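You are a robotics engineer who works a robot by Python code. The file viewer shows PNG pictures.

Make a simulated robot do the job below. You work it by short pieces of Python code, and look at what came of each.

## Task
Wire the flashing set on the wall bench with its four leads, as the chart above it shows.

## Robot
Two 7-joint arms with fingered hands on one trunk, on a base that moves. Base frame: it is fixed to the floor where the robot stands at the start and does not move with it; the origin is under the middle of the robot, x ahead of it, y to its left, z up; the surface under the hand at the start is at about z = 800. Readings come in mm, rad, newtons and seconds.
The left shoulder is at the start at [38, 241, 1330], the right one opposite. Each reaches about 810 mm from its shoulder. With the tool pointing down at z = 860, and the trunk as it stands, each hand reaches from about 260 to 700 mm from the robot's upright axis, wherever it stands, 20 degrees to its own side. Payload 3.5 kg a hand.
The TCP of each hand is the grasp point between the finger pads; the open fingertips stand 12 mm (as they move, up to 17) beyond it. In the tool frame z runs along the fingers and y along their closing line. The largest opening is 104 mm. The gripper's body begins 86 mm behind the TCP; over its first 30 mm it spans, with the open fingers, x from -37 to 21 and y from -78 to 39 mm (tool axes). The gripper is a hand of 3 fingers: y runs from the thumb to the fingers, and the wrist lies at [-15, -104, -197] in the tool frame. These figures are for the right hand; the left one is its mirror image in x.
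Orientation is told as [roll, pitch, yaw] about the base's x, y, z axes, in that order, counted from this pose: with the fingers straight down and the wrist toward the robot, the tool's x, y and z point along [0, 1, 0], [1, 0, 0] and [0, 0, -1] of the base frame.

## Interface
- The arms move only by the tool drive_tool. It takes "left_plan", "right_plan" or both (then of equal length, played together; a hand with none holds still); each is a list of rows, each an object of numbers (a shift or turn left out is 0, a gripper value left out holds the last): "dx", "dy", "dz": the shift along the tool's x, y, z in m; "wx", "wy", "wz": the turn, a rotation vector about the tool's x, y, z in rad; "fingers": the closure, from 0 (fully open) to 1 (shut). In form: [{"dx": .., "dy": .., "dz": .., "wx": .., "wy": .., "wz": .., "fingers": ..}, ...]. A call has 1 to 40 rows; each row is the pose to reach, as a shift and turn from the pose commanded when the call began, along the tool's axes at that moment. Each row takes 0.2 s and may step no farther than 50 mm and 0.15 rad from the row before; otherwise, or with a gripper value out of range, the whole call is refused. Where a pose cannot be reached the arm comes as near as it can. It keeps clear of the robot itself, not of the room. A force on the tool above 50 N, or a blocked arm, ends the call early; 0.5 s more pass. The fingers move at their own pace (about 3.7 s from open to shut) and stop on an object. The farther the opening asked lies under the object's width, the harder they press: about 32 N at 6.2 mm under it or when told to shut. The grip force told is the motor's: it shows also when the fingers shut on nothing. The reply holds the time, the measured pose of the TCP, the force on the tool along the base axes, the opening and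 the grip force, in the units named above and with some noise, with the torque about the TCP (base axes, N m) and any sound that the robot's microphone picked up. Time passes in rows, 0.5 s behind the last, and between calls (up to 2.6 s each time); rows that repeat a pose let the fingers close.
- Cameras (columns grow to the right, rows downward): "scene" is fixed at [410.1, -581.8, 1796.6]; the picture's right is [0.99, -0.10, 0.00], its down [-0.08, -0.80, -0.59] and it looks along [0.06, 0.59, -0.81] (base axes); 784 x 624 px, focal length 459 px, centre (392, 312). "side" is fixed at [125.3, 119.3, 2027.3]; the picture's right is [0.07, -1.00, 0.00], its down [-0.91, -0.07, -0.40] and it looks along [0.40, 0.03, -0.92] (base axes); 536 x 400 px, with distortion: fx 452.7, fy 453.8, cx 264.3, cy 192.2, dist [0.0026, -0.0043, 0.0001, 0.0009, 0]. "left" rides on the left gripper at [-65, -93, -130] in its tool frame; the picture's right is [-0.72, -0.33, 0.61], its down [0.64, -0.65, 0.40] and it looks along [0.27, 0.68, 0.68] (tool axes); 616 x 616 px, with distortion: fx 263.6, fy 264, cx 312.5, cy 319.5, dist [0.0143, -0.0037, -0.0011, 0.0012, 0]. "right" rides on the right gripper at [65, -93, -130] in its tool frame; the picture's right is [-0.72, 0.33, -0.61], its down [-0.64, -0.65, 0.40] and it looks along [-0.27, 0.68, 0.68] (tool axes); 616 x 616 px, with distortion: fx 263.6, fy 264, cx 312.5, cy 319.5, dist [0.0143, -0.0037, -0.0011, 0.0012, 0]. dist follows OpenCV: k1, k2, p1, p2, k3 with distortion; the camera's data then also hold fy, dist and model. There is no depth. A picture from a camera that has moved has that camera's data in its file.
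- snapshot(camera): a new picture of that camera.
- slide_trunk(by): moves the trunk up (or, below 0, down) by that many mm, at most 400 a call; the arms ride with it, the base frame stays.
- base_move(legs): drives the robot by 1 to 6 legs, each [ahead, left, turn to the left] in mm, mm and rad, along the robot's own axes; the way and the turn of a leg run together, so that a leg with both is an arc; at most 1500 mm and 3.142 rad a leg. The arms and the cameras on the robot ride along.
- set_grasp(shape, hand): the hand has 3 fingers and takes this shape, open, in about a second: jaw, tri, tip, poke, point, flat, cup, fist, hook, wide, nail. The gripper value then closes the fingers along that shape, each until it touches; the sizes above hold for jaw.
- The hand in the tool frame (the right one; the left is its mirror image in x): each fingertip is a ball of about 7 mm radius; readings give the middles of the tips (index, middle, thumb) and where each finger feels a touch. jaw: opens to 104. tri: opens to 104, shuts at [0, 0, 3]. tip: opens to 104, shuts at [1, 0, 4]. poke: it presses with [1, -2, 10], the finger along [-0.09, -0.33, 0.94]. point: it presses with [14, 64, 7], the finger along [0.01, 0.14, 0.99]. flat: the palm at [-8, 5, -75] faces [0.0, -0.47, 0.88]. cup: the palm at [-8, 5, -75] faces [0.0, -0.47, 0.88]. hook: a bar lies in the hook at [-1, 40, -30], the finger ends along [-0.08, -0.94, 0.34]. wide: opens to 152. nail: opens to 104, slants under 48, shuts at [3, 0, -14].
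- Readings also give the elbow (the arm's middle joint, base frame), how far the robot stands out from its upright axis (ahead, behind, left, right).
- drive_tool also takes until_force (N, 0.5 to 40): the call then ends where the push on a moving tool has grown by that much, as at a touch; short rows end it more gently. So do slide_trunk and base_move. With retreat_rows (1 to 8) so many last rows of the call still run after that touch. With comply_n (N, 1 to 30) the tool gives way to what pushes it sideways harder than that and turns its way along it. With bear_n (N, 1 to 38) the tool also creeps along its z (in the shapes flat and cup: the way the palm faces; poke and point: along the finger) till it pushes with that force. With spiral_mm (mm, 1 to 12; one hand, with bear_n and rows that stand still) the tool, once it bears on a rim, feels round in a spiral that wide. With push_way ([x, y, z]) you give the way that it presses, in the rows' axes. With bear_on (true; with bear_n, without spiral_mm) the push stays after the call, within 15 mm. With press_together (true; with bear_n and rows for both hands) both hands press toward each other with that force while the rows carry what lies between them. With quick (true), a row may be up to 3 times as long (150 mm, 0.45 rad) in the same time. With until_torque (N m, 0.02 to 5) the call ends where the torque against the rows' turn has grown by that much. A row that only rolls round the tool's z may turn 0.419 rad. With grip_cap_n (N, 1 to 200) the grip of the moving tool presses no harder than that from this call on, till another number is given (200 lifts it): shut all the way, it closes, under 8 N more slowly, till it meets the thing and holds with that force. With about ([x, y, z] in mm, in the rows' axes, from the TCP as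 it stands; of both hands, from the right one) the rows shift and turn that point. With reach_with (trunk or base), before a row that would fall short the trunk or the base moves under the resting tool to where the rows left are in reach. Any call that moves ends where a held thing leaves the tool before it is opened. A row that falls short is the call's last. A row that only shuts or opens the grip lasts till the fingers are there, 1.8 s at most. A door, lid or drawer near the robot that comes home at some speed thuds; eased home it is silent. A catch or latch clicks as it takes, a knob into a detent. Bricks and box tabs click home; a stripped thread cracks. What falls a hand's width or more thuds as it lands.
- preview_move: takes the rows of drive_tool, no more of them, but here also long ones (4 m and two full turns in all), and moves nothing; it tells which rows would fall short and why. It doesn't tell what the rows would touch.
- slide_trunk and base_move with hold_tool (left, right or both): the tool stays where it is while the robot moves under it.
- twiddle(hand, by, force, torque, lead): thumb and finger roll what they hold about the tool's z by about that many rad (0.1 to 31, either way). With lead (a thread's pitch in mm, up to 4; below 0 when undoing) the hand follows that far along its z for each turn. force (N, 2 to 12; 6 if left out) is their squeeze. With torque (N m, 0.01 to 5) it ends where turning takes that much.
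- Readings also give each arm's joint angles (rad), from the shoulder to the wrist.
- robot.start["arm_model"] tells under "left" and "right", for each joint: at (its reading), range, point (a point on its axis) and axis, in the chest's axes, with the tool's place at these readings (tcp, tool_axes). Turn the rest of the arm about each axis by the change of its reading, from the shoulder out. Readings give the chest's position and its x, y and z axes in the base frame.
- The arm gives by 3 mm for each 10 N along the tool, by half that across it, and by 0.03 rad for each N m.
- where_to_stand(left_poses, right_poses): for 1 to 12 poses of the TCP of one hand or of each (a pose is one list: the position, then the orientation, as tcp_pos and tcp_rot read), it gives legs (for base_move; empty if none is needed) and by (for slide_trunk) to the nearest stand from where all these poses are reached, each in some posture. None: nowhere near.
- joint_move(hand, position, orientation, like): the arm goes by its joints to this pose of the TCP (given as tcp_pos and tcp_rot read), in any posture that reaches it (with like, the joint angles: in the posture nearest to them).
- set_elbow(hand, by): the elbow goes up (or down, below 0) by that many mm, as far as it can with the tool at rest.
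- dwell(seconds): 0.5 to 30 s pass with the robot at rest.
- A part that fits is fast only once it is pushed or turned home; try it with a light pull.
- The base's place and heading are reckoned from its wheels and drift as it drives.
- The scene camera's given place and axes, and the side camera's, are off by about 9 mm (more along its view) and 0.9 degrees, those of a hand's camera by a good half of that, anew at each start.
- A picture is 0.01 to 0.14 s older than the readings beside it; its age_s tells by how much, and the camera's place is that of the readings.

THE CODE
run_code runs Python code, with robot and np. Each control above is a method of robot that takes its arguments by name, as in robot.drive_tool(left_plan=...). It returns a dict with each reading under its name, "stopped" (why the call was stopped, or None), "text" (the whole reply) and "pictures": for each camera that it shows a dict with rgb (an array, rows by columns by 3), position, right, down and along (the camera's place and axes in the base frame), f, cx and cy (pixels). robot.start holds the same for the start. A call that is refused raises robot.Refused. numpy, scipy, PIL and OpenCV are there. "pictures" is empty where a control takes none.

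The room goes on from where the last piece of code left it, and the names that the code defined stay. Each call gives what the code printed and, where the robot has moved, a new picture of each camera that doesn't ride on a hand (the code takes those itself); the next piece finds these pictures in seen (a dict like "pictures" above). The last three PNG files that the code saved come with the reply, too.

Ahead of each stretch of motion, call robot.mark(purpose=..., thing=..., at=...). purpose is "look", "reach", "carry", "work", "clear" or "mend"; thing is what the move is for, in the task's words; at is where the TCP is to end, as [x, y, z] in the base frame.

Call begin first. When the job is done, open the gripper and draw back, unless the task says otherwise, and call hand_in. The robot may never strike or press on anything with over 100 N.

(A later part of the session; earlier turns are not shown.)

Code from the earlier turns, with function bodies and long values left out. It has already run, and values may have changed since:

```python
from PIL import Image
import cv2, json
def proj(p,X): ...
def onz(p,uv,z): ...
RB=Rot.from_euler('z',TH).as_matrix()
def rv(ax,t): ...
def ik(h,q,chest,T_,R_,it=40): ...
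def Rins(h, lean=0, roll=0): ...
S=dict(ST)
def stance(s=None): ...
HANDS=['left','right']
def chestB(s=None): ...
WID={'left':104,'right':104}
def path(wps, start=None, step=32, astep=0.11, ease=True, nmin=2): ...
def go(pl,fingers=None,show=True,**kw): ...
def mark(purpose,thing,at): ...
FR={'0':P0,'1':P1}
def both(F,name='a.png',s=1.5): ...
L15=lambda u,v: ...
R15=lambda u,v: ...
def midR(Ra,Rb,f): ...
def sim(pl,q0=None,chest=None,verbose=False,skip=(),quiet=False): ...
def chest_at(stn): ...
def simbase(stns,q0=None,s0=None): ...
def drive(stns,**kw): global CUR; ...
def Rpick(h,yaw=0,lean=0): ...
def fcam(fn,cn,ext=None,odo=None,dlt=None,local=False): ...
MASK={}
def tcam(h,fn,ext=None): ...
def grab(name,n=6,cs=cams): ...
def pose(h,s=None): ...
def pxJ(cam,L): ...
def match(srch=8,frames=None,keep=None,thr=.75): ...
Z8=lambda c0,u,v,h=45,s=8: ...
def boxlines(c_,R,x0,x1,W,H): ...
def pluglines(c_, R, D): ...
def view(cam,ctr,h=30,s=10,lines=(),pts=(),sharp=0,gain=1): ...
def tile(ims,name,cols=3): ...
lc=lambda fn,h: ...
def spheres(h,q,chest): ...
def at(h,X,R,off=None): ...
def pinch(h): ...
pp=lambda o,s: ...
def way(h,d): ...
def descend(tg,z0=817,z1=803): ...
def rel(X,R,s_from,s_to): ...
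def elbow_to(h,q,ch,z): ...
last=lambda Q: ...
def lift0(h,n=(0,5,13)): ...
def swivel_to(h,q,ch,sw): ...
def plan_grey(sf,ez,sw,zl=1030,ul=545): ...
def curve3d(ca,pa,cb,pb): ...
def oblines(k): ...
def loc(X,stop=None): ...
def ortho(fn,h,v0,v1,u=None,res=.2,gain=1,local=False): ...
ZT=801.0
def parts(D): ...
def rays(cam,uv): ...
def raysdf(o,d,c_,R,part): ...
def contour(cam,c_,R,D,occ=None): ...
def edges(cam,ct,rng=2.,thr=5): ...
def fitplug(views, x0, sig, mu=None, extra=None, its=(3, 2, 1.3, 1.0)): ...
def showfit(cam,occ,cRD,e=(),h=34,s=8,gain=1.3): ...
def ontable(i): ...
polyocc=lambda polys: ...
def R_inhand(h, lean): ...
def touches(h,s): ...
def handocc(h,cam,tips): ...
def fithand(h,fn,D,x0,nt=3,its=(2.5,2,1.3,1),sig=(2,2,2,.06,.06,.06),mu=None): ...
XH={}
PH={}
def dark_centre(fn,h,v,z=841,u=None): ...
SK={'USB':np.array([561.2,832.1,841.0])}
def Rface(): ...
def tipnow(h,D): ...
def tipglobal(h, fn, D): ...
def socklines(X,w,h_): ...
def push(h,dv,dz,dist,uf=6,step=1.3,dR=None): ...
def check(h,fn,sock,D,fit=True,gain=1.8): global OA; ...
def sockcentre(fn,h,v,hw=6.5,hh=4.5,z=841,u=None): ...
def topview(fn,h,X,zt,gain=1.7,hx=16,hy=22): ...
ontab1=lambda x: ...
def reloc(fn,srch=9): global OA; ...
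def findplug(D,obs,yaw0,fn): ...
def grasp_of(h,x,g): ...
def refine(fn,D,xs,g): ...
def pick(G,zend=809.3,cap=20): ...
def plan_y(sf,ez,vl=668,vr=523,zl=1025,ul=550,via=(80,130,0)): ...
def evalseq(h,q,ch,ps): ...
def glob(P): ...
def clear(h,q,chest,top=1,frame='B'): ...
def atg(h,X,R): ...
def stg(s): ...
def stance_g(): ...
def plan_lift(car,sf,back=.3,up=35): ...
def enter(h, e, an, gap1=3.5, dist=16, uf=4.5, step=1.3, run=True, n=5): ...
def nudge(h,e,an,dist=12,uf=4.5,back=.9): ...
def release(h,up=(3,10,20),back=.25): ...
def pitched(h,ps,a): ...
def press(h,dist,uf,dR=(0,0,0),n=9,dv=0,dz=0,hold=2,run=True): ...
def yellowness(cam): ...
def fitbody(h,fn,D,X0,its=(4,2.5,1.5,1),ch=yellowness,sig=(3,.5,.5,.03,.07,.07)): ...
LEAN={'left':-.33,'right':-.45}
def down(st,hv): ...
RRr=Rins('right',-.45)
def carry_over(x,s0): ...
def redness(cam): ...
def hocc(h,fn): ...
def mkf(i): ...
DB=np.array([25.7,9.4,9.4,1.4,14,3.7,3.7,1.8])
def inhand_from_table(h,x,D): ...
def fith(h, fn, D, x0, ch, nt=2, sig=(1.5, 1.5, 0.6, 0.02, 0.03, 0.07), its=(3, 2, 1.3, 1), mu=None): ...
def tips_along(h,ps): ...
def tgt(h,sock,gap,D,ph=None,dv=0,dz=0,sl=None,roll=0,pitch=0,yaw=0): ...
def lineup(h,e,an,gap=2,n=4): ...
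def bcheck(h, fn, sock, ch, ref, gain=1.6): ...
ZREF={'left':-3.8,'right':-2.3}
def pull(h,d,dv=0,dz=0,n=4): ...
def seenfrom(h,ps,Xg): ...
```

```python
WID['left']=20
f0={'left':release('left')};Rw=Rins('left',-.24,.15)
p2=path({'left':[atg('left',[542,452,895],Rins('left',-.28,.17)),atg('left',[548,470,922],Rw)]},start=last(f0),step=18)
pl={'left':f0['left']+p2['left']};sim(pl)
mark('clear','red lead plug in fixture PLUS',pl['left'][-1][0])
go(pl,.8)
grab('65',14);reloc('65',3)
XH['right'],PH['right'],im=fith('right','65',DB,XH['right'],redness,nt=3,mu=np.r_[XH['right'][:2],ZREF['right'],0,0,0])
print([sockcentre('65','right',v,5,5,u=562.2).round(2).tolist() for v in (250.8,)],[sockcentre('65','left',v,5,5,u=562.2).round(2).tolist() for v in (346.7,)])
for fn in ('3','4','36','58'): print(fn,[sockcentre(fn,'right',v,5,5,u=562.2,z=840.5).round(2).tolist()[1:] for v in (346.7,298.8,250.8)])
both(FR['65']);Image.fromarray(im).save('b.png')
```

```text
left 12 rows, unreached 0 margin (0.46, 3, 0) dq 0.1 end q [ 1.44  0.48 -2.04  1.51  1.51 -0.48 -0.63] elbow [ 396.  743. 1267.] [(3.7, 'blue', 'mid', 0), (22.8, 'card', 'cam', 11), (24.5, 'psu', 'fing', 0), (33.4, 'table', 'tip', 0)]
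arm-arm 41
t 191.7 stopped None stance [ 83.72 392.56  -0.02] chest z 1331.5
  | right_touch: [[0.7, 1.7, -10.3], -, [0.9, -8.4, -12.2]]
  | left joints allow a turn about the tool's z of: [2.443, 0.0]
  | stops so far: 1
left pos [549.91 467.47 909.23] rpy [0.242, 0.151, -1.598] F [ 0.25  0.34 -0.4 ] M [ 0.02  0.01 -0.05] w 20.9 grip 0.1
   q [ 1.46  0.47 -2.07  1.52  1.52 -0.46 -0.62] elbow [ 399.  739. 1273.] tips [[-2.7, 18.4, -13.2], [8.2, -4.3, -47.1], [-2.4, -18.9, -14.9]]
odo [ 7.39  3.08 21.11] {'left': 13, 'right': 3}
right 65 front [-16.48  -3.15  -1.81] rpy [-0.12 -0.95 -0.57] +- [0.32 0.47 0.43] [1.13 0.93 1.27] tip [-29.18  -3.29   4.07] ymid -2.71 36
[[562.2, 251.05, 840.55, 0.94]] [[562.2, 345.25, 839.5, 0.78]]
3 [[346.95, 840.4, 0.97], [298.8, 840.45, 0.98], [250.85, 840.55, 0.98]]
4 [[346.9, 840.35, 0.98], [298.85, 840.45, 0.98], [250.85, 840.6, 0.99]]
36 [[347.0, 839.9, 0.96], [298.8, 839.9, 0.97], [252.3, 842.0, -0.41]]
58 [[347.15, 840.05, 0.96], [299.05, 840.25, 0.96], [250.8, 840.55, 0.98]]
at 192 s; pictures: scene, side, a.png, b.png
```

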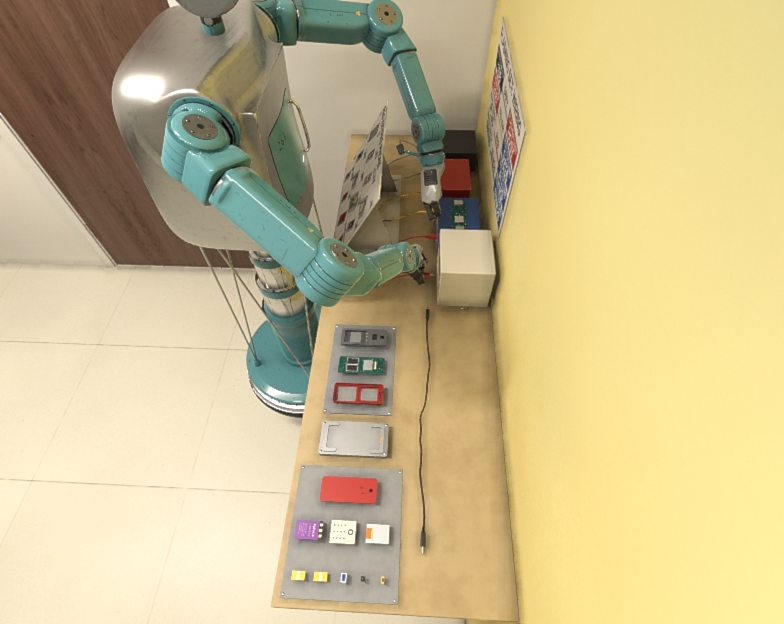

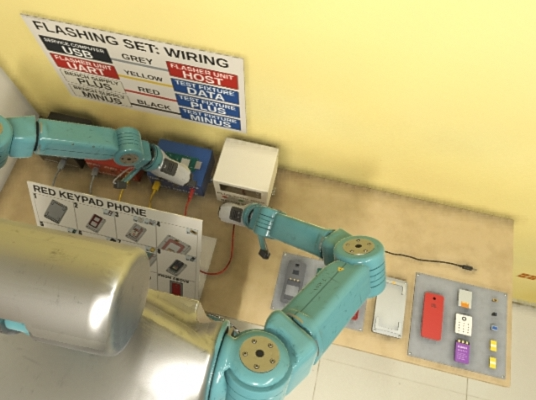

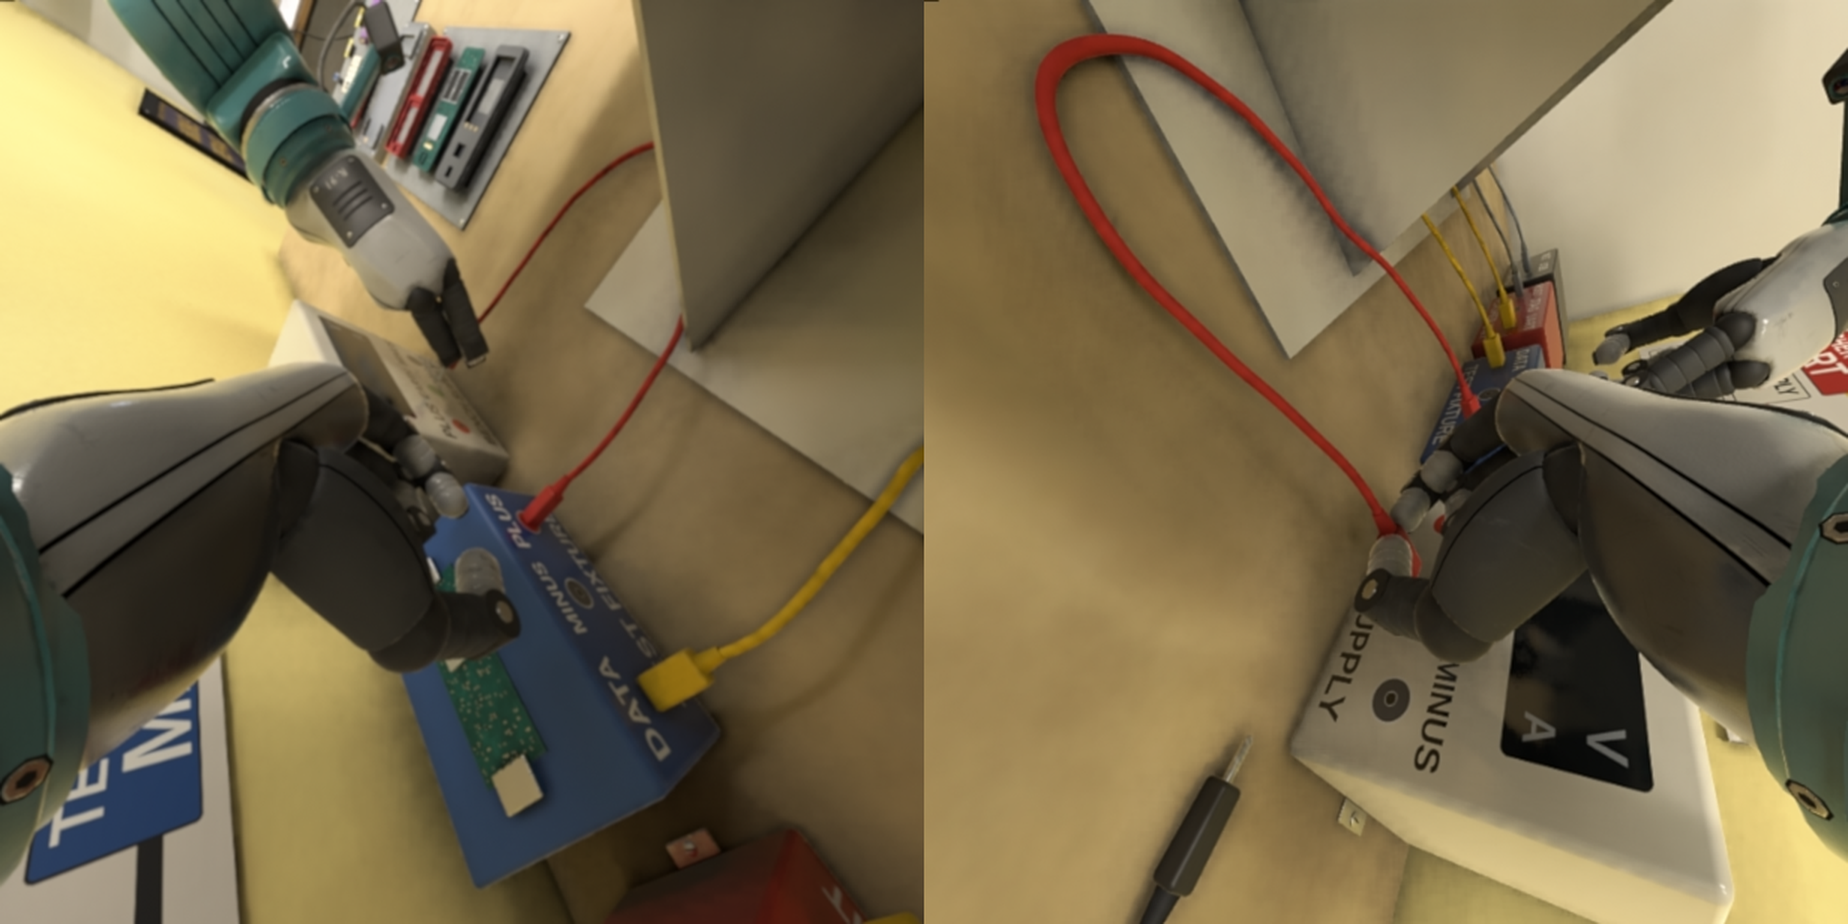

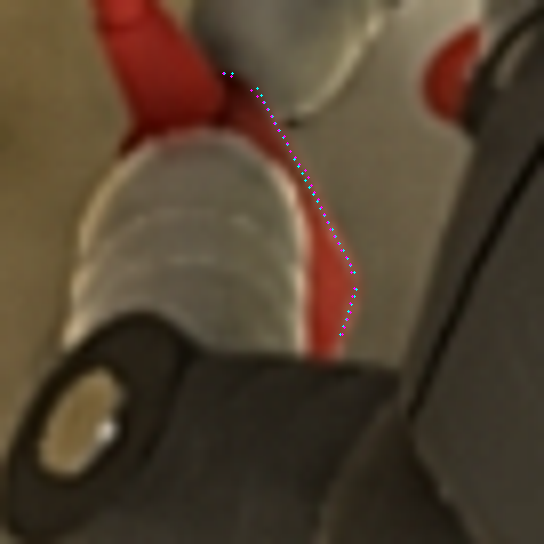

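```python
SK['SP']=np.array([562.2,346.9,840.4]);SK['SM']=np.array([562.2,250.85,840.5]);REFE=np.array([562.2,298.85,840.45])
pre=tgt('right','SP',3,DB)
pl=path({'right':[(pre[0]+[-3.5,-6,1],pre[1]),pre]},step=12);pl['right']+=[pre];sim(pl);print(tips_along('right',pl['right']))
mark('carry','red lead plug to supply PLUS',pre[0])
go(pl)
e,an=bcheck('right','66','SP',redness,REFE,gain=1.3)
cl=fcam('66','left');tp=SK['SP']+e
tile([view(fcam('65','left'),SK['SP']+[-6,0,0],14,20,pts=[SK['SP']],sharp=1,gain=1.8),view(cl,SK['SP']+[-6,0,0],14,20,sharp=1,gain=1.8),view(cl,SK['SP']+[-6,0,0],14,20,pts=[tp,tp-[14,0,0],SK['SP']],sharp=1,gain=1.8)],'b.png')
```

```text
right 8 rows, unreached 0 margin (0.62, 3, 0) dq 0.03 end q [ 1.11  0.44 -1.94  1.44  0.64 -0.25 -0.08] elbow [ 355.   42. 1184.] [(25.8, 'psu', 'mid', 6), (37.1, 'table', 'ttip', 6), (41.3, 'blue', 'mid2', 6), (72.0, 'card', 'wrist', 6)]
arm-arm 59
[[555, 843], [555, 843], [555, 843], [555, 842], [556, 842], [557, 841], [559, 840], [559, 840]]
t 194.2 stopped None stance [ 83.72 392.56  -0.02] chest z 1331.5
  | right_touch: [[0.6, 2.8, -10.1], -, [1.4, -7.7, -11.6]]
  | right joints allow a turn about the tool's z of: [1.396, -0.349]
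  | stops so far: 1
right pos [525.98 347.1  831.68] rpy [-0.437, 0.001, 1.56] F [-0.51 -0.59 -0.4 ] M [-0.01 -0.    0.02] w 4.3 grip 10.3
   q [ 1.1   0.45 -1.92  1.45  0.62 -0.26 -0.08] elbow [ 353.   44. 1181.] tips [[4.8, 7.7, -14.1], [-7.0, -1.8, -58.9], [2.9, -12.7, -14.5]]
odo [ 7.41  3.07 21.14] {'left': 14, 'right': 1}
right 66 front [-16.56  -2.89  -1.89] rpy [-0.06 -0.93 -0.31] +- [0.33 0.52 0.45] [1.13 1.02 1.43] tip [-29.27  -2.97   4.  ] ymid -2.55 36
ref ring [562.2  298.65 840.55   0.97] tip - socket [-3.7   1.3  -0.14] angles [ 0.   -0.18  0.26]
view origin 288 336
view origin 186 234
view origin 296 266
view origin 296 266
view origin 296 266
at 194 s; pictures: scene, side, a.png, b.png
```

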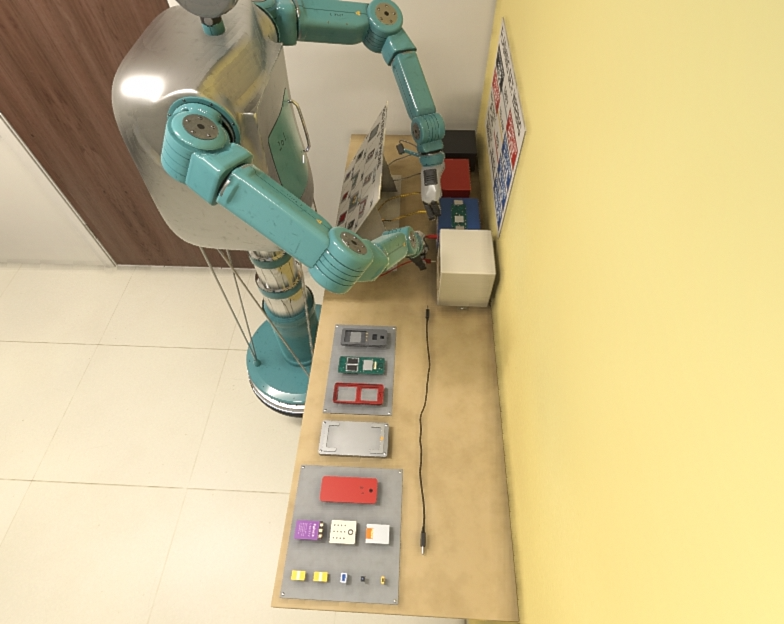

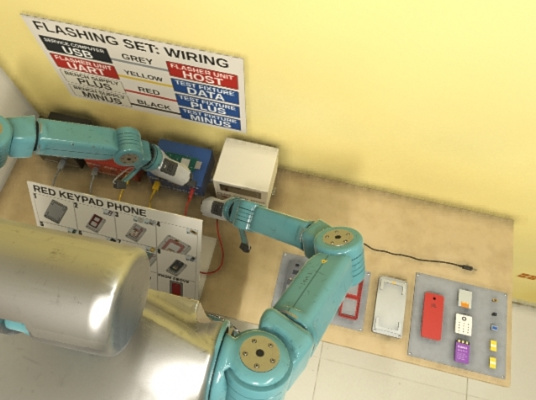

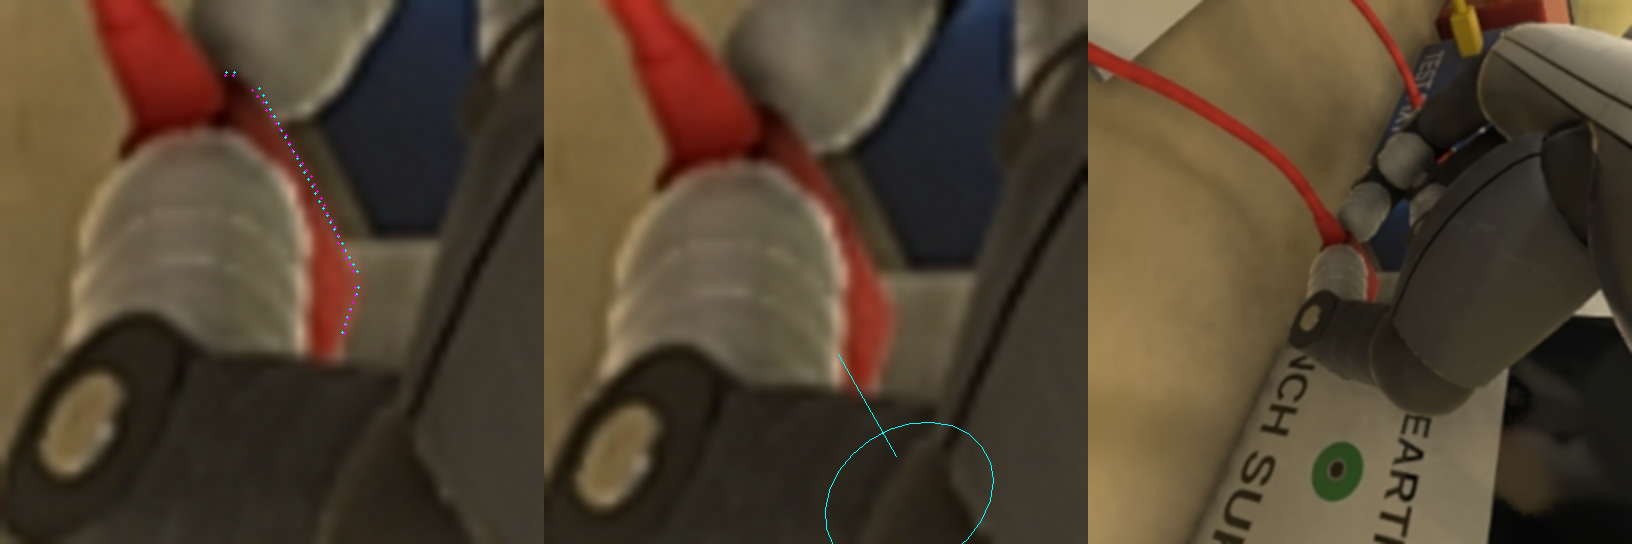

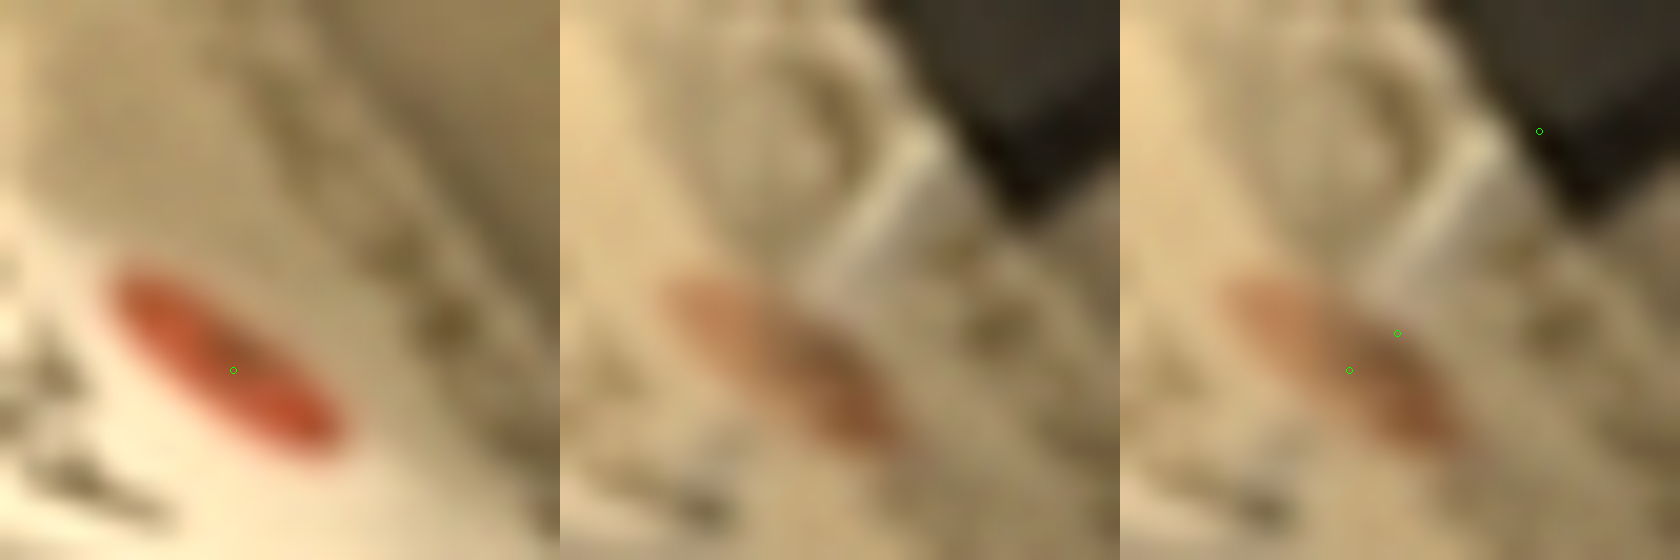

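```python
mark('work','red lead plug into supply PLUS',tgt('right','SP',-13,DB)[0])
S0=enter('right',np.array([-3.7,1.2,.1]),np.zeros(3),gap1=2,n=3,dist=17,uf=4)
e,an=bcheck('right','67','SP',redness,REFE,gain=1.3)
cl=fcam('67','left');tp=SK['SP']+e
tile([view(cl,SK['SP']+[-6,0,0],14,20,pts=[tp,tp-[14,0,0],SK['SP']],sharp=1,gain=1.8)],'b.png')
```

```text
right 16 rows, unreached 0 margin (0.56, 3, 14) dq 0.01 end q [ 1.17  0.4  -2.01  1.36  0.72 -0.18 -0.09] elbow [ 365.   54. 1193.] [(8.0, 'psu', 'mid', 15), (28.6, 'blue', 'fing', 15), (36.8, 'table', 'ttip', 1), (66.4, 'pcb', 'mid2', 15)]
arm-arm 54
t 196.9 stopped stopped in row 11 (right hand): the force on the tool changed by as much as was asked; the commanded pose now lies on the row's line, as far along as the tool got stance [ 83.81 392.57  -0.02] chest z 1331.5
  | right_touch: [[0.5, 1.6, -9.5], -, [0.4, -7.7, -10.0]]
  | right joints allow a turn about the tool's z of: [1.396, -0.349]
  | stops so far: 1
  | stopped in row 11 (right hand): the force on the tool changed by as much as was asked; the commanded pose now lies on the row's line, as far along as the tool got
right pos [535.83 344.93 830.41] rpy [-0.43, 0.001, 1.557] F [ 0.59 -1.12 -0.1 ] M [ 0.01  0.   -0.04] w 4.2 grip 20.4
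   q [ 1.14  0.42 -1.98  1.4   0.69 -0.21 -0.09] elbow [ 360.   46. 1189.] tips [[4.9, 7.9, -14.4], [-7.0, -1.8, -58.9], [2.9, -12.7, -14.5]]
tip - socket by readings [ 6.25 -0.84 -1.37]
odo [ 7.44  3.07 21.14] {'left': 9, 'right': 1}
right 67 front [-16.09  -1.81  -2.03] rpy [-0.08 -2.16  2.21] +- [0.31 0.47 0.41] [1.12 1.01 1.22] tip [-28.91  -1.27   3.57] ymid -2.45 37
ref ring [562.2  298.45 840.2    0.97] tip - socket [ 5.89  1.25 -0.86] angles [ 0.   -1.    2.63]
view origin 288 336
view origin 186 234
view origin 296 266
at 197 s; pictures: scene, side, a.png, b.png
```

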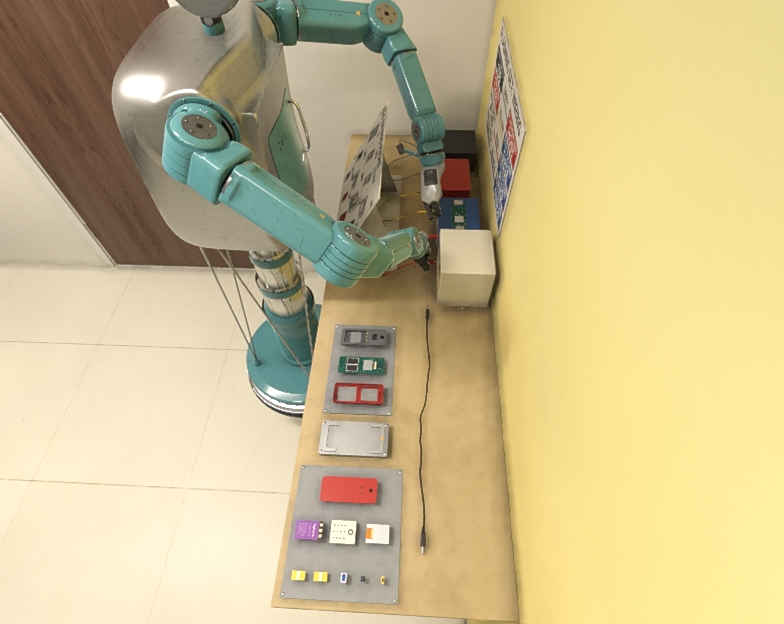

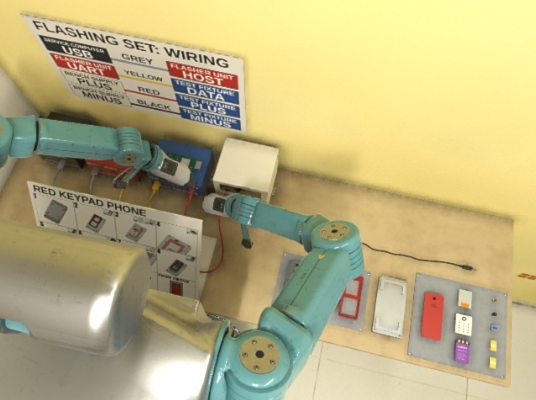

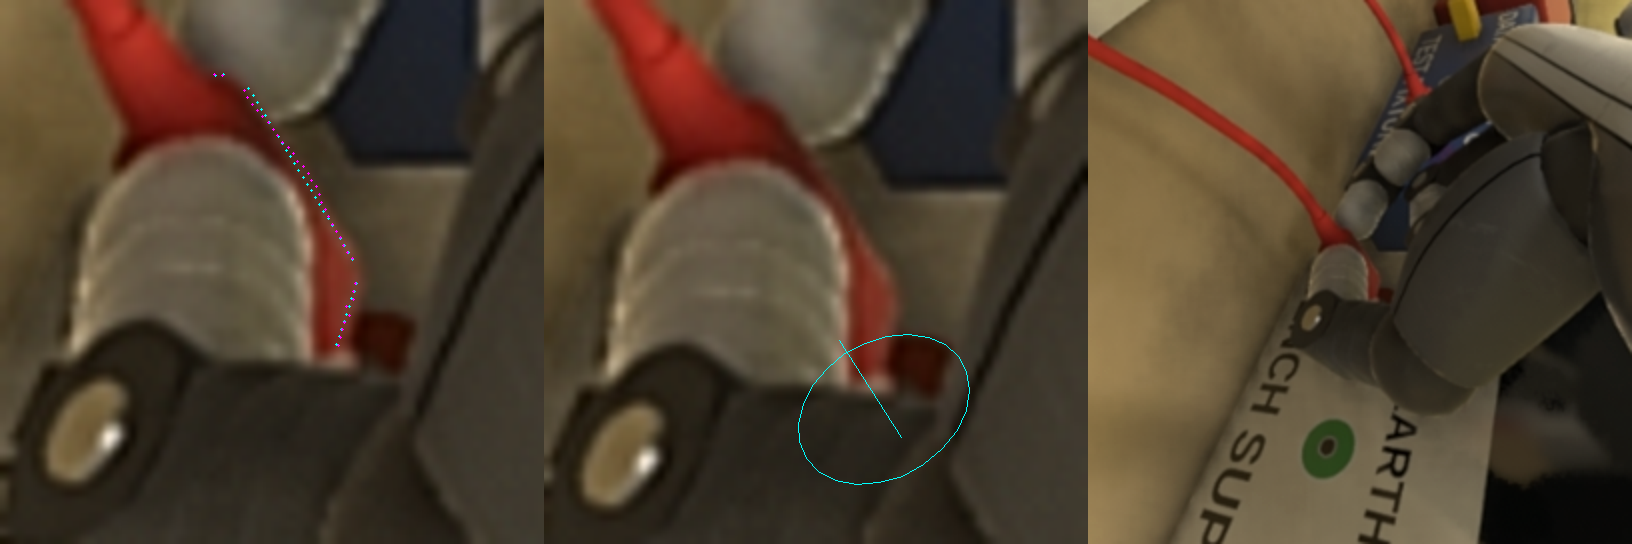

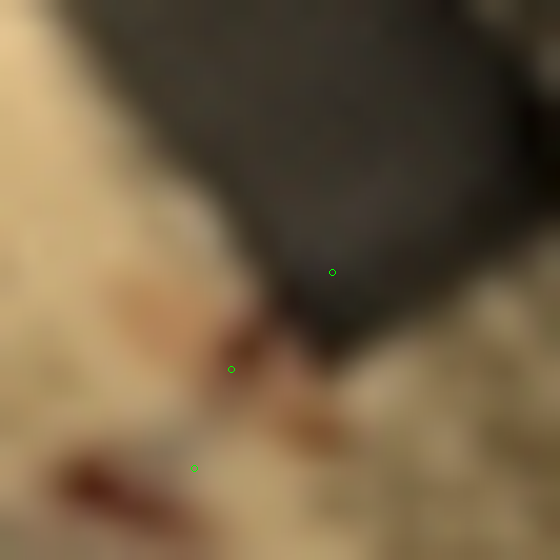

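```python
press('right',16.5,17,dv=.8,dz=1.3,n=12)
print(RB.T@np.array(S['right_mean force']),clear('right',S['right_joint angles'],chestB(),2))
XH['right'][0]+=2;ZREF['right']=-3.3
e,an=bcheck('right','68','SP',redness,REFE,gain=1.3)
```

```text
right 14 rows, unreached 0 margin (0.5, 3, 11) dq 0.01 end q [ 1.2   0.37 -2.06  1.33  0.78 -0.15 -0.09] elbow [ 372.   62. 1201.] [(-0.1, 'psu', 'mid', 11), (22.3, 'blue', 'fing', 11), (35.9, 'table', 'ttip', 0), (60.6, 'pcb', 'mid2', 11)]
arm-arm 53
t 199.9 stopped None stance [ 83.72 392.56  -0.02] chest z 1332.3
  | left_mean force: [0.15, 0.08, -0.01]
  | right_mean force: [-8.62, 1.44, -0.01]
  | right_touch: [[-0.2, 2.5, -8.8], -, [1.0, -8.1, -10.2]]
  | right joints allow a turn about the tool's z of: [1.222, -0.175]
  | heard: snap
  | stops so far: 1
right pos [546.69 347.34 832.35] rpy [-0.426, 0.0, 1.562] F [-7.74  0.27  1.8 ] M [-0.01 -0.07  0.  ] w 4.4 grip 22.3
   q [ 1.19  0.38 -2.05  1.35  0.76 -0.16 -0.09] elbow [ 370.   57. 1199.] tips [[4.1, 7.0, -14.4], [-7.0, -1.8, -58.9], [3.7, -13.0, -15.1]]
SNAP [10.9   2.35  1.98] F [-7.74  0.27  1.8 ]
[-8.74  0.05 -0.01] [(5.7, 'psu', 'mid'), (26.3, 'blue', 'fing')]
odo [ 7.42  3.   21.14] {'left': 8, 'right': 1}
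right 68 front [-13.54  -2.76  -2.62] rpy [ 0.03 -0.58  0.41] +- [0.38 0.59 0.4 ] [1.11 1.08 1.7 ] tip [-26.21  -2.66   3.34] ymid -2.66 39
ref ring [562.2  298.2  840.5    0.96] tip - socket [14.29  1.96 -0.86] angles [0.   0.75 1.13]
view origin 288 336
view origin 186 234
at 200 s; pictures: scene, side, a.png
```

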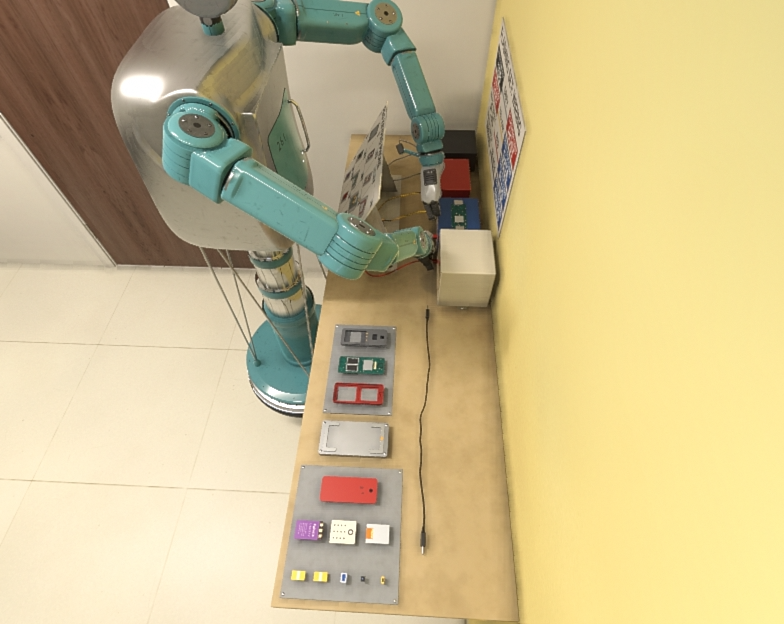

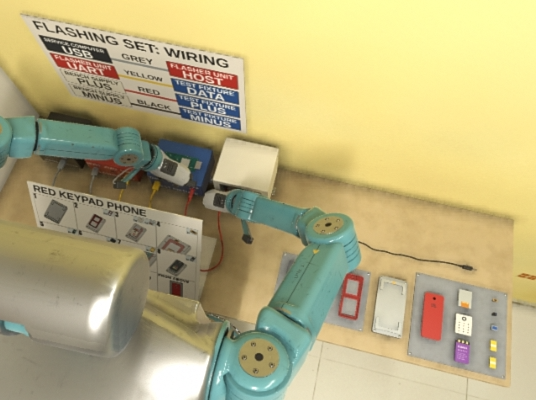

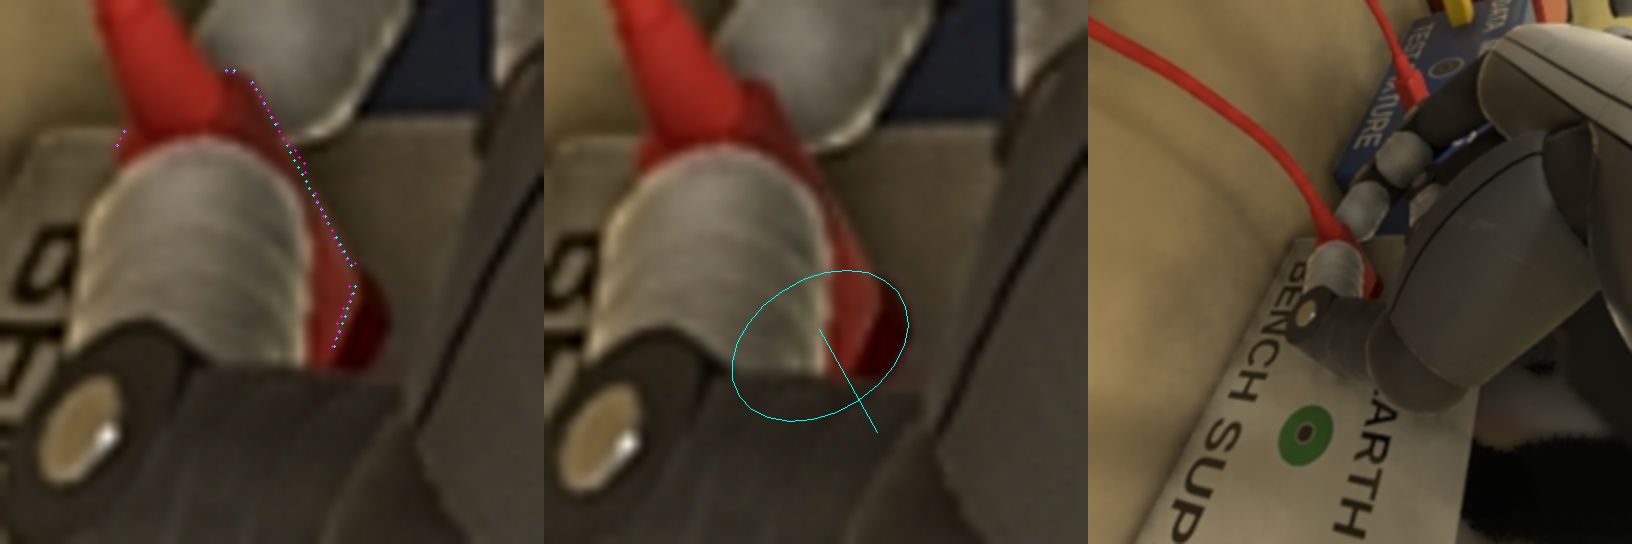

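```python
pull('right',8.2,dv=0,dz=-.3)
XH['right'][0]-=1.5
e,an=bcheck('right','69','SP',redness,REFE,gain=1.3)
# black plugs, from pictures already taken
def findb(fn,h,uv,yaw0):
    cm=fcam(fn,h);X=onz(cm,uv,ZT+4.7);d=np.array([np.cos(yaw0),np.sin(yaw0)]);Db_=DB.copy();Db_[4:]=[.3,1,1,.1]
    fun=lambda x:(np.array([x[0],x[1],ZT+4.7]),rv([0,0,1],x[2]),Db_)
    x,sd_,E=fitplug([(cm,None,fun)],[*(X[:2]+d*13),yaw0],[3,3,.1],its=(3,2,1.3));print(x*[1,1,57.3],sd_);return x,showfit(cm,None,fun(x),E[0][3],45,5,1.2)
bA,i1=findb('65','right',R15(1198,837),np.pi/2);bB,i2=findb('57','left',L15(496,315),-np.pi/2)
tile([i1,i2],'b.png')
```

```text
t 201.6 stopped None stance [ 83.72 392.56  -0.02] chest z 1330.7
  | left_mean force: [-0.27, -0.17, -0.14]
  | right_mean force: [1.68, -1.43, -0.23]
  | right_touch: [[0.5, 2.3, -9.2], -, [-0.6, -8.1, -8.4]]
  | right joints allow a turn about the tool's z of: [1.222, -0.175]
  | stops so far: 1
right pos [543.11 346.04 832.15] rpy [-0.429, 0.002, 1.559] F [ 2.24 -1.97 -0.4 ] M [ 0.    0.04 -0.03] w 3.9 grip 17.5
   q [ 1.17  0.4  -2.01  1.37  0.73 -0.19 -0.09] elbow [ 366.   54. 1194.] tips [[3.9, 7.8, -13.0], [-7.0, -1.8, -58.9], [1.9, -13.1, -15.2]]
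moved [-3.58 -1.3  -0.2 ] F [ 1.89 -1.14 -0.23]
odo [ 7.43  2.99 21.15] {'left': 8, 'right': 1}
right 69 front [-13.18  -2.56  -3.02] rpy [-0.   -0.77  0.61] +- [0.42 0.71 0.48] [1.14 1.23 2.21] tip [-25.87  -2.41   2.9 ] ymid -2.69 21
ref ring [562.2  298.45 840.85   0.96] tip - socket [10.21  1.13 -0.58] angles [0.   0.43 1.13]
view origin 288 336
view origin 186 234
[537.15 207.05  89.55] [0.1  0.08 0.01]
[ 532.83 -359.49  -88.03] [0.59 1.27 0.04]
at 202 s; pictures: scene, side, a.png, b.png
```

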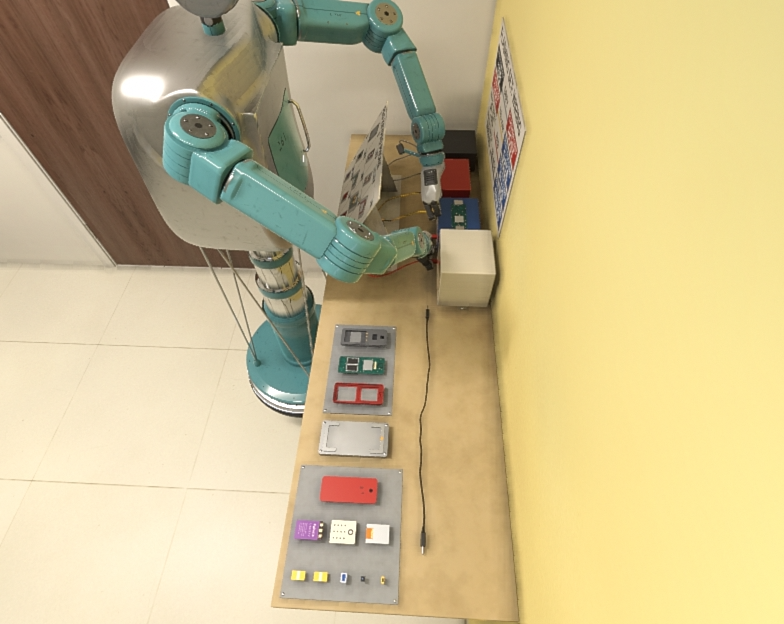

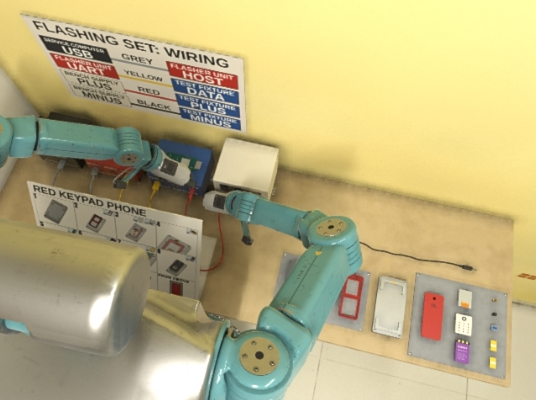

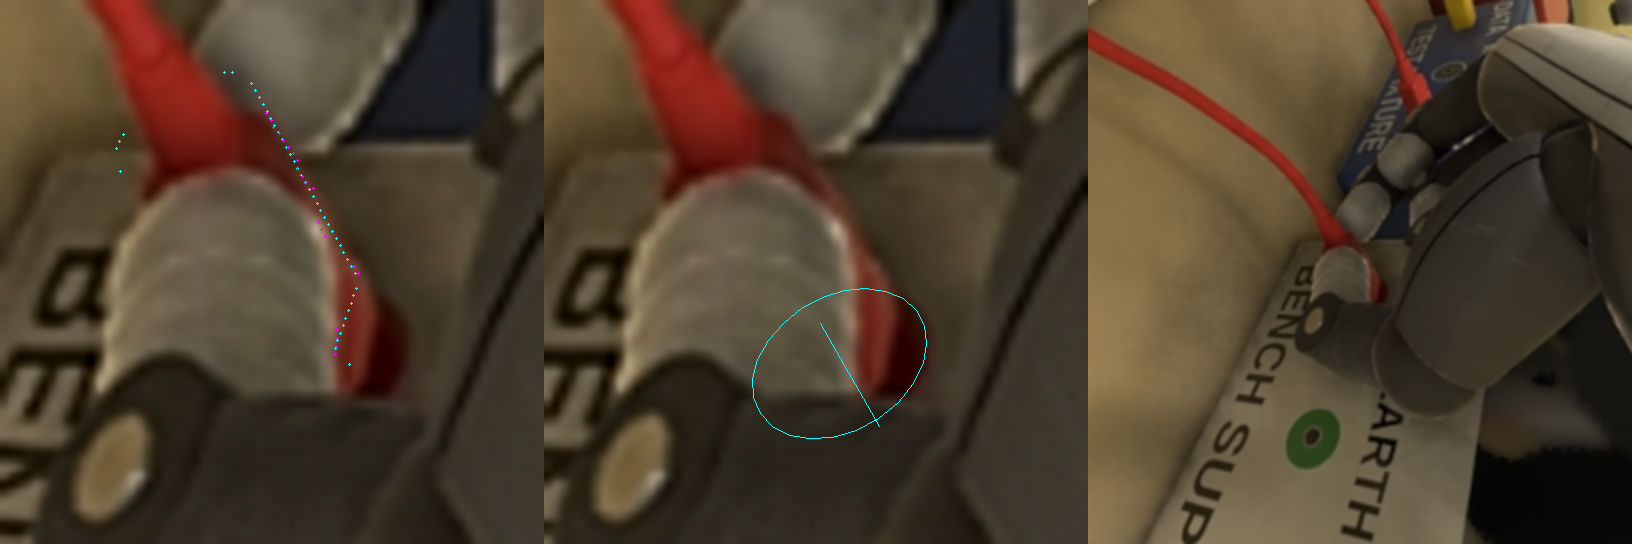

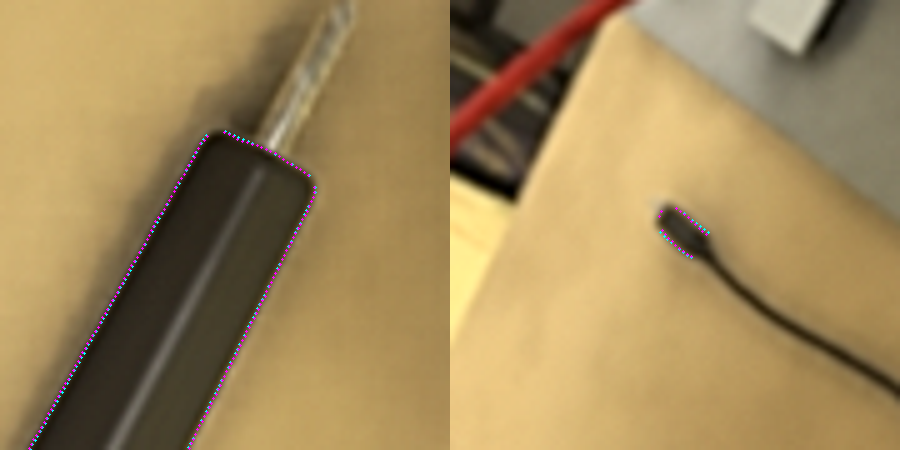

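```python
WID['right']=21
f0={'right':release('right'),'left':[pose('left')]*6}
p2=path({'left':[atg('left',[556,472,960],Rw),atg('left',[558,475,990],Rw)],
         'right':[atg('right',[520,310,925],RRr),atg('right',[525,250,990],rv([0,0,1],-.3)@RRr)]},start=last(f0),step=24)
pl={h:f0[h]+p2[h] for h in HANDS};q=last(sim(pl))
for v0 in (-75,-100,-125):
    SP_=stg([72,v0,0]);print(v0);simbase([SP_],q)
    ch=chest_at(SP_);st={h:rel(*pl[h][-1],stance(),SP_) for h in HANDS}
    hv={'left':atg('left',[538,186,830],Rpick('left',0,LEAN['left'])),'right':atg('right',[534,-339,830],Rpick('right',0,LEAN['right']))}
    p3=down(st,hv);p3={h:p3[h]+[(hv[h][0]-[0,0,21],hv[h][1])] for h in HANDS};q1=last(sim(p3,q,ch))
sf=stg([87,405,0]);RLb=Rins('left',-.33,.13)
car={'left':atg('left',[565,485,1005],RLb),'right':atg('right',[565,250,1005],RRr)}
now={h:rel(*car[h],sf,SP_) for h in HANDS}
p4=path({h:[(hv[h][0]*.8+now[h][0]*.2+[0,0,35],midR(hv[h][1],now[h][1],.2)),now[h]] for h in HANDS},start=hv,step=25,astep=.1);q2=last(sim(p4,q1,ch))
p5=path({'left':[atg('left',[555,486,965],Rins('left',-.22,.13)),atg('left',[527,488,900],Rins('left',-.22,.13)),atg('left',[524,489,844],rv([0,0,1],-.06)@RLb),atg('left',[541,489,844],rv([0,0,1],-.06)@RLb)],'right':[atg('right',[520,250,975],RRr),atg('right',[512,250,905],RRr)]+[atg('right',[512,250,880],RRr)]*2},start=car,step=22);Q=sim(p5,q2,chest_at(sf))
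```

```text
left 15 rows, unreached 0 margin (0.5, 3, 0) dq 0.02 end q [ 1.59  0.54 -2.01  1.61  1.62 -0.58 -0.64] elbow [ 396.  758. 1309.] [(21.2, 'card', 'cam', 6), (37.1, 'blue', 'tip', 0), (43.9, 'psu', 'fing', 6), (54.8, 'pcb', 'tip', 0)]
right 15 rows, unreached 0 margin (0.48, 4, 14) dq 0.1 end q [ 1.29  0.89 -1.77  2.03  0.59 -0.64  0.16] elbow [ 309.  -69. 1255.] [(8.7, 'psu', 'mid', 0), (25.6, 'blue', 'fing', 0), (37.5, 'table', 'tip', 0), (65.5, 'pcb', 'fing', 0)]
arm-arm 42
-75
base path {'left': (38.7, 'psu', 'tip', 0, np.float64(0.21)), 'right': (50.3, 'psu', 'tip', 0, np.float64(0.0))}
left 18 rows, unreached 0 margin (0.47, 3, 2) dq 0.24 end q [ 0.96  0.63 -1.8   1.44  0.17 -1.04  1.44] elbow [ 302.  320. 1165.] [(1.8, 'table', 'ttip', 17), (22.9, 'psu', 'mid2', 16), (46.4, 'card', 'fore', 17), (112.6, 'wall', 'fing', 16)]
right 18 rows, unreached 0 margin (0.45, 4, 2) dq 0.1 end q [ 0.78  0.59 -1.54  1.42  0.04 -1.18  1.23] elbow [ 263. -459. 1132.] [(1.9, 'table', 'ttip', 17), (116.6, 'wall', 'fing', 16), (394.0, 'psu', 'fing', 0), (515.4, 'card', 'fing', 0)]
arm-arm 124
-100
base path {'left': (38.7, 'psu', 'tip', 0, np.float64(0.17)), 'right': (50.3, 'psu', 'tip', 0, np.float64(0.0))}
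left 18 rows, unreached 0 margin (0.47, 3, 2) dq 0.23 end q [ 0.96  0.68 -1.8   1.44  0.16 -0.99  1.43] elbow [ 294.  309. 1170.] [(1.8, 'table', 'ttip', 17), (22.9, 'psu', 'mid2', 16), (56.0, 'card', 'fore', 17), (112.6, 'wall', 'fing', 16)]
right 18 rows, unreached 0 margin (0.45, 4, 2) dq 0.1 end q [ 0.78  0.53 -1.54  1.4   0.04 -1.23  1.24] elbow [ 268. -468. 1126.] [(1.9, 'table', 'ttip', 17), (116.6, 'wall', 'fing', 16), (417.9, 'psu', 'fing', 0), (539.3, 'card', 'fing', 0)]
arm-arm 124
-125
base path {'left': (38.6, 'psu', 'tip', 0, np.float64(0.17)), 'right': (50.3, 'psu', 'tip', 0, np.float64(0.0))}
left 18 rows, unreached 0 margin (0.47, 3, 2) dq 0.22 end q [ 0.95  0.73 -1.79  1.43  0.15 -0.94  1.41] elbow [ 286.  297. 1174.] [(1.8, 'table', 'ttip', 17), (22.9, 'psu', 'mid2', 16), (66.3, 'card', 'fore', 17), (112.6, 'wall', 'fing', 16)]
right 18 rows, unreached 0 margin (0.45, 4, 2) dq 0.11 end q [ 0.78  0.47 -1.54  1.38  0.04 -1.27  1.24] elbow [ 273. -476. 1120.] [(1.9, 'table', 'ttip', 17), (116.6, 'wall', 'fing', 16), (441.9, 'psu', 'fing', 0), (549.0, 'card', 'cam', 16)]
arm-arm 124
left 18 rows, unreached 0 margin (0.42, 3, 15) dq 0.21 end q [ 1.68  0.52 -2.12  1.67  1.52 -0.46 -0.52] elbow [ 373.  243. 1332.] [(28.6, 'psu', 'mid2', 0), (31.0, 'table', 'tip', 0), (69.5, 'card', 'fore', 0), (112.7, 'wall', 'fing', 0)]
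right 18 rows, unreached 0 margin (0.45, 3, 16) dq 0.26 end q [ 1.63  0.82 -2.11  1.78  1.6  -0.29 -0.85] elbow [ 307. -569. 1317.] [(31.0, 'table', 'ttip', 0), (116.8, 'wall', 'fing', 0), (449.1, 'psu', 'cam', 0), (550.2, 'card', 'cam', 0)]
arm-arm 126
left 11 rows, unreached 0 margin (0.44, 3, 5) dq 0.12 end q [ 1.29  0.41 -2.13  1.35  1.47 -0.26 -0.75] elbow [ 390.  742. 1222.] [(6.0, 'blue', 'mid', 10), (12.7, 'card', 'cam', 5), (34.6, 'table', 'tip', 9), (42.0, 'pcb', 'mid', 10)]
right 11 rows, unreached 0 margin (0.44, 3, 1) dq 0.19 end q [ 1.22  0.8  -2.    1.68  0.89 -0.16 -0.41] elbow [ 316.  -33. 1230.] [(36.2, 'psu', 'mid', 5), (72.9, 'table', 'ttip', 9), (113.5, 'card', 'palm', 2), (121.1, 'blue', 'fing', 9)]
arm-arm 127
at 202 s; pictures: none, as the robot has not moved
```

```python
p2=path({'left':[atg('left',[556,472,960],Rw),atg('left',[558,475,990],Rw)],
         'right':[atg('right',[524,315,925],RRr),atg('right',[535,265,985],Rins('right',-.4))]},start=last(f0),step=24)
pl={h:f0[h]+p2[h] for h in HANDS};sim(pl)
mark('clear','red lead plug in supply PLUS',pl['right'][-1][0])
go(pl,{'right':.8,'left':None})
F=grab('70',8);reloc('70',3);both(F,'c.png',1.2)
tile([ortho('70','left',300,580,res=.2,gain=1.6),ortho('70','right',220,500,res=.2,gain=1.2,u=562.2)],'b.png',1)
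SP_=stg([72,-85,0]);simbase([SP_])
mark('reach','black lead',hv['left'][0])
drive([SP_])
F=grab('71',8);reloc('71',16);reloc('71',4);print(stance_g());both(F)
```

```text
left 15 rows, unreached 0 margin (0.5, 3, 0) dq 0.02 end q [ 1.59  0.54 -2.01  1.61  1.62 -0.58 -0.64] elbow [ 396.  758. 1309.] [(21.2, 'card', 'cam', 6), (37.1, 'blue', 'tip', 0), (43.9, 'psu', 'fing', 6), (54.8, 'pcb', 'tip', 0)]
right 15 rows, unreached 0 margin (0.33, 3, 14) dq 0.13 end q [ 1.67  0.72 -2.24  1.84  1.19 -0.22 -0.33] elbow [ 353.  -35. 1324.] [(8.7, 'psu', 'mid', 0), (25.6, 'blue', 'fing', 0), (37.5, 'table', 'tip', 0), (65.5, 'pcb', 'fing', 0)]
arm-arm 42
t 205.8 stopped None stance [ 83.72 392.56  -0.02] chest z 1331.3
  | left joints allow a turn about the tool's z of: [2.618, 0.0]
  | right joints allow a turn about the tool's z of: [3.142, 0.0]
  | stops so far: 1
left pos [562.54 472.8  977.61] rpy [0.242, 0.151, -1.591] F [ 0.42 -0.74  0.  ] M [-0.03  0.01 -0.02] w 20.9 grip 0.0
   q [ 1.59  0.53 -2.02  1.61  1.61 -0.57 -0.63] elbow [ 395.  756. 1312.] tips [[-2.7, 18.4, -13.2], [8.2, -4.3, -47.1], [-2.4, -18.9, -14.9]]
right pos [535.97 259.77 970.43] rpy [-0.406, -0.004, 1.553] F [ 0.31 -0.05 -0.1 ] M [-0.03  0.02  0.  ] w 20.3 grip 0.0
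   q [ 1.69  0.71 -2.28  1.85  1.13 -0.18 -0.27] elbow [ 354.  -32. 1325.] tips [[2.9, 18.2, -13.4], [-9.4, -4.7, -46.9], [2.8, -18.4, -13.2]]
odo [ 7.49  2.97 21.19] {'left': 13, 'right': 19}
base path {'left': (39.5, 'psu', 'tip', 0, np.float64(0.21)), 'right': (43.1, 'psu', 'ttip', 0, np.float64(0.0))}
t 209.0 stopped None stance [ 58.29 -81.86  -0.01] chest z 1332.5
  | stops so far: 1
left pos [541.2   -0.64 978.17] rpy [0.242, 0.151, -1.587] F [-0.39  0.54 -1.2 ] M [-0.04  0.01 -0.02] w 20.9 grip 0.0
   q [ 1.59  0.53 -2.02  1.62  1.61 -0.57 -0.63] elbow [ 375.  286. 1311.] tips [[-2.7, 18.4, -13.2], [8.2, -4.3, -47.1], [-2.4, -18.9, -14.9]]
right pos [ 515.48 -213.57  970.58] rpy [-0.406, -0.003, 1.556] F [-0.01  0.71  0.  ] M [0.04 0.01 0.  ] w 20.3 grip 0.1
   q [ 1.69  0.71 -2.28  1.85  1.13 -0.18 -0.26] elbow [ 335. -508. 1330.] tips [[2.9, 18.2, -13.4], [-9.4, -4.7, -46.9], [2.8, -18.4, -13.2]]
odo [ 4.6   9.97 24.98] {'left': 2, 'right': 4}
odo [ 4.6   9.98 24.98] {'left': 2, 'right': 4}
[ 70.07 -82.83   0.02]
at 209 s; pictures: scene, side, c.png, b.png, a.png
```

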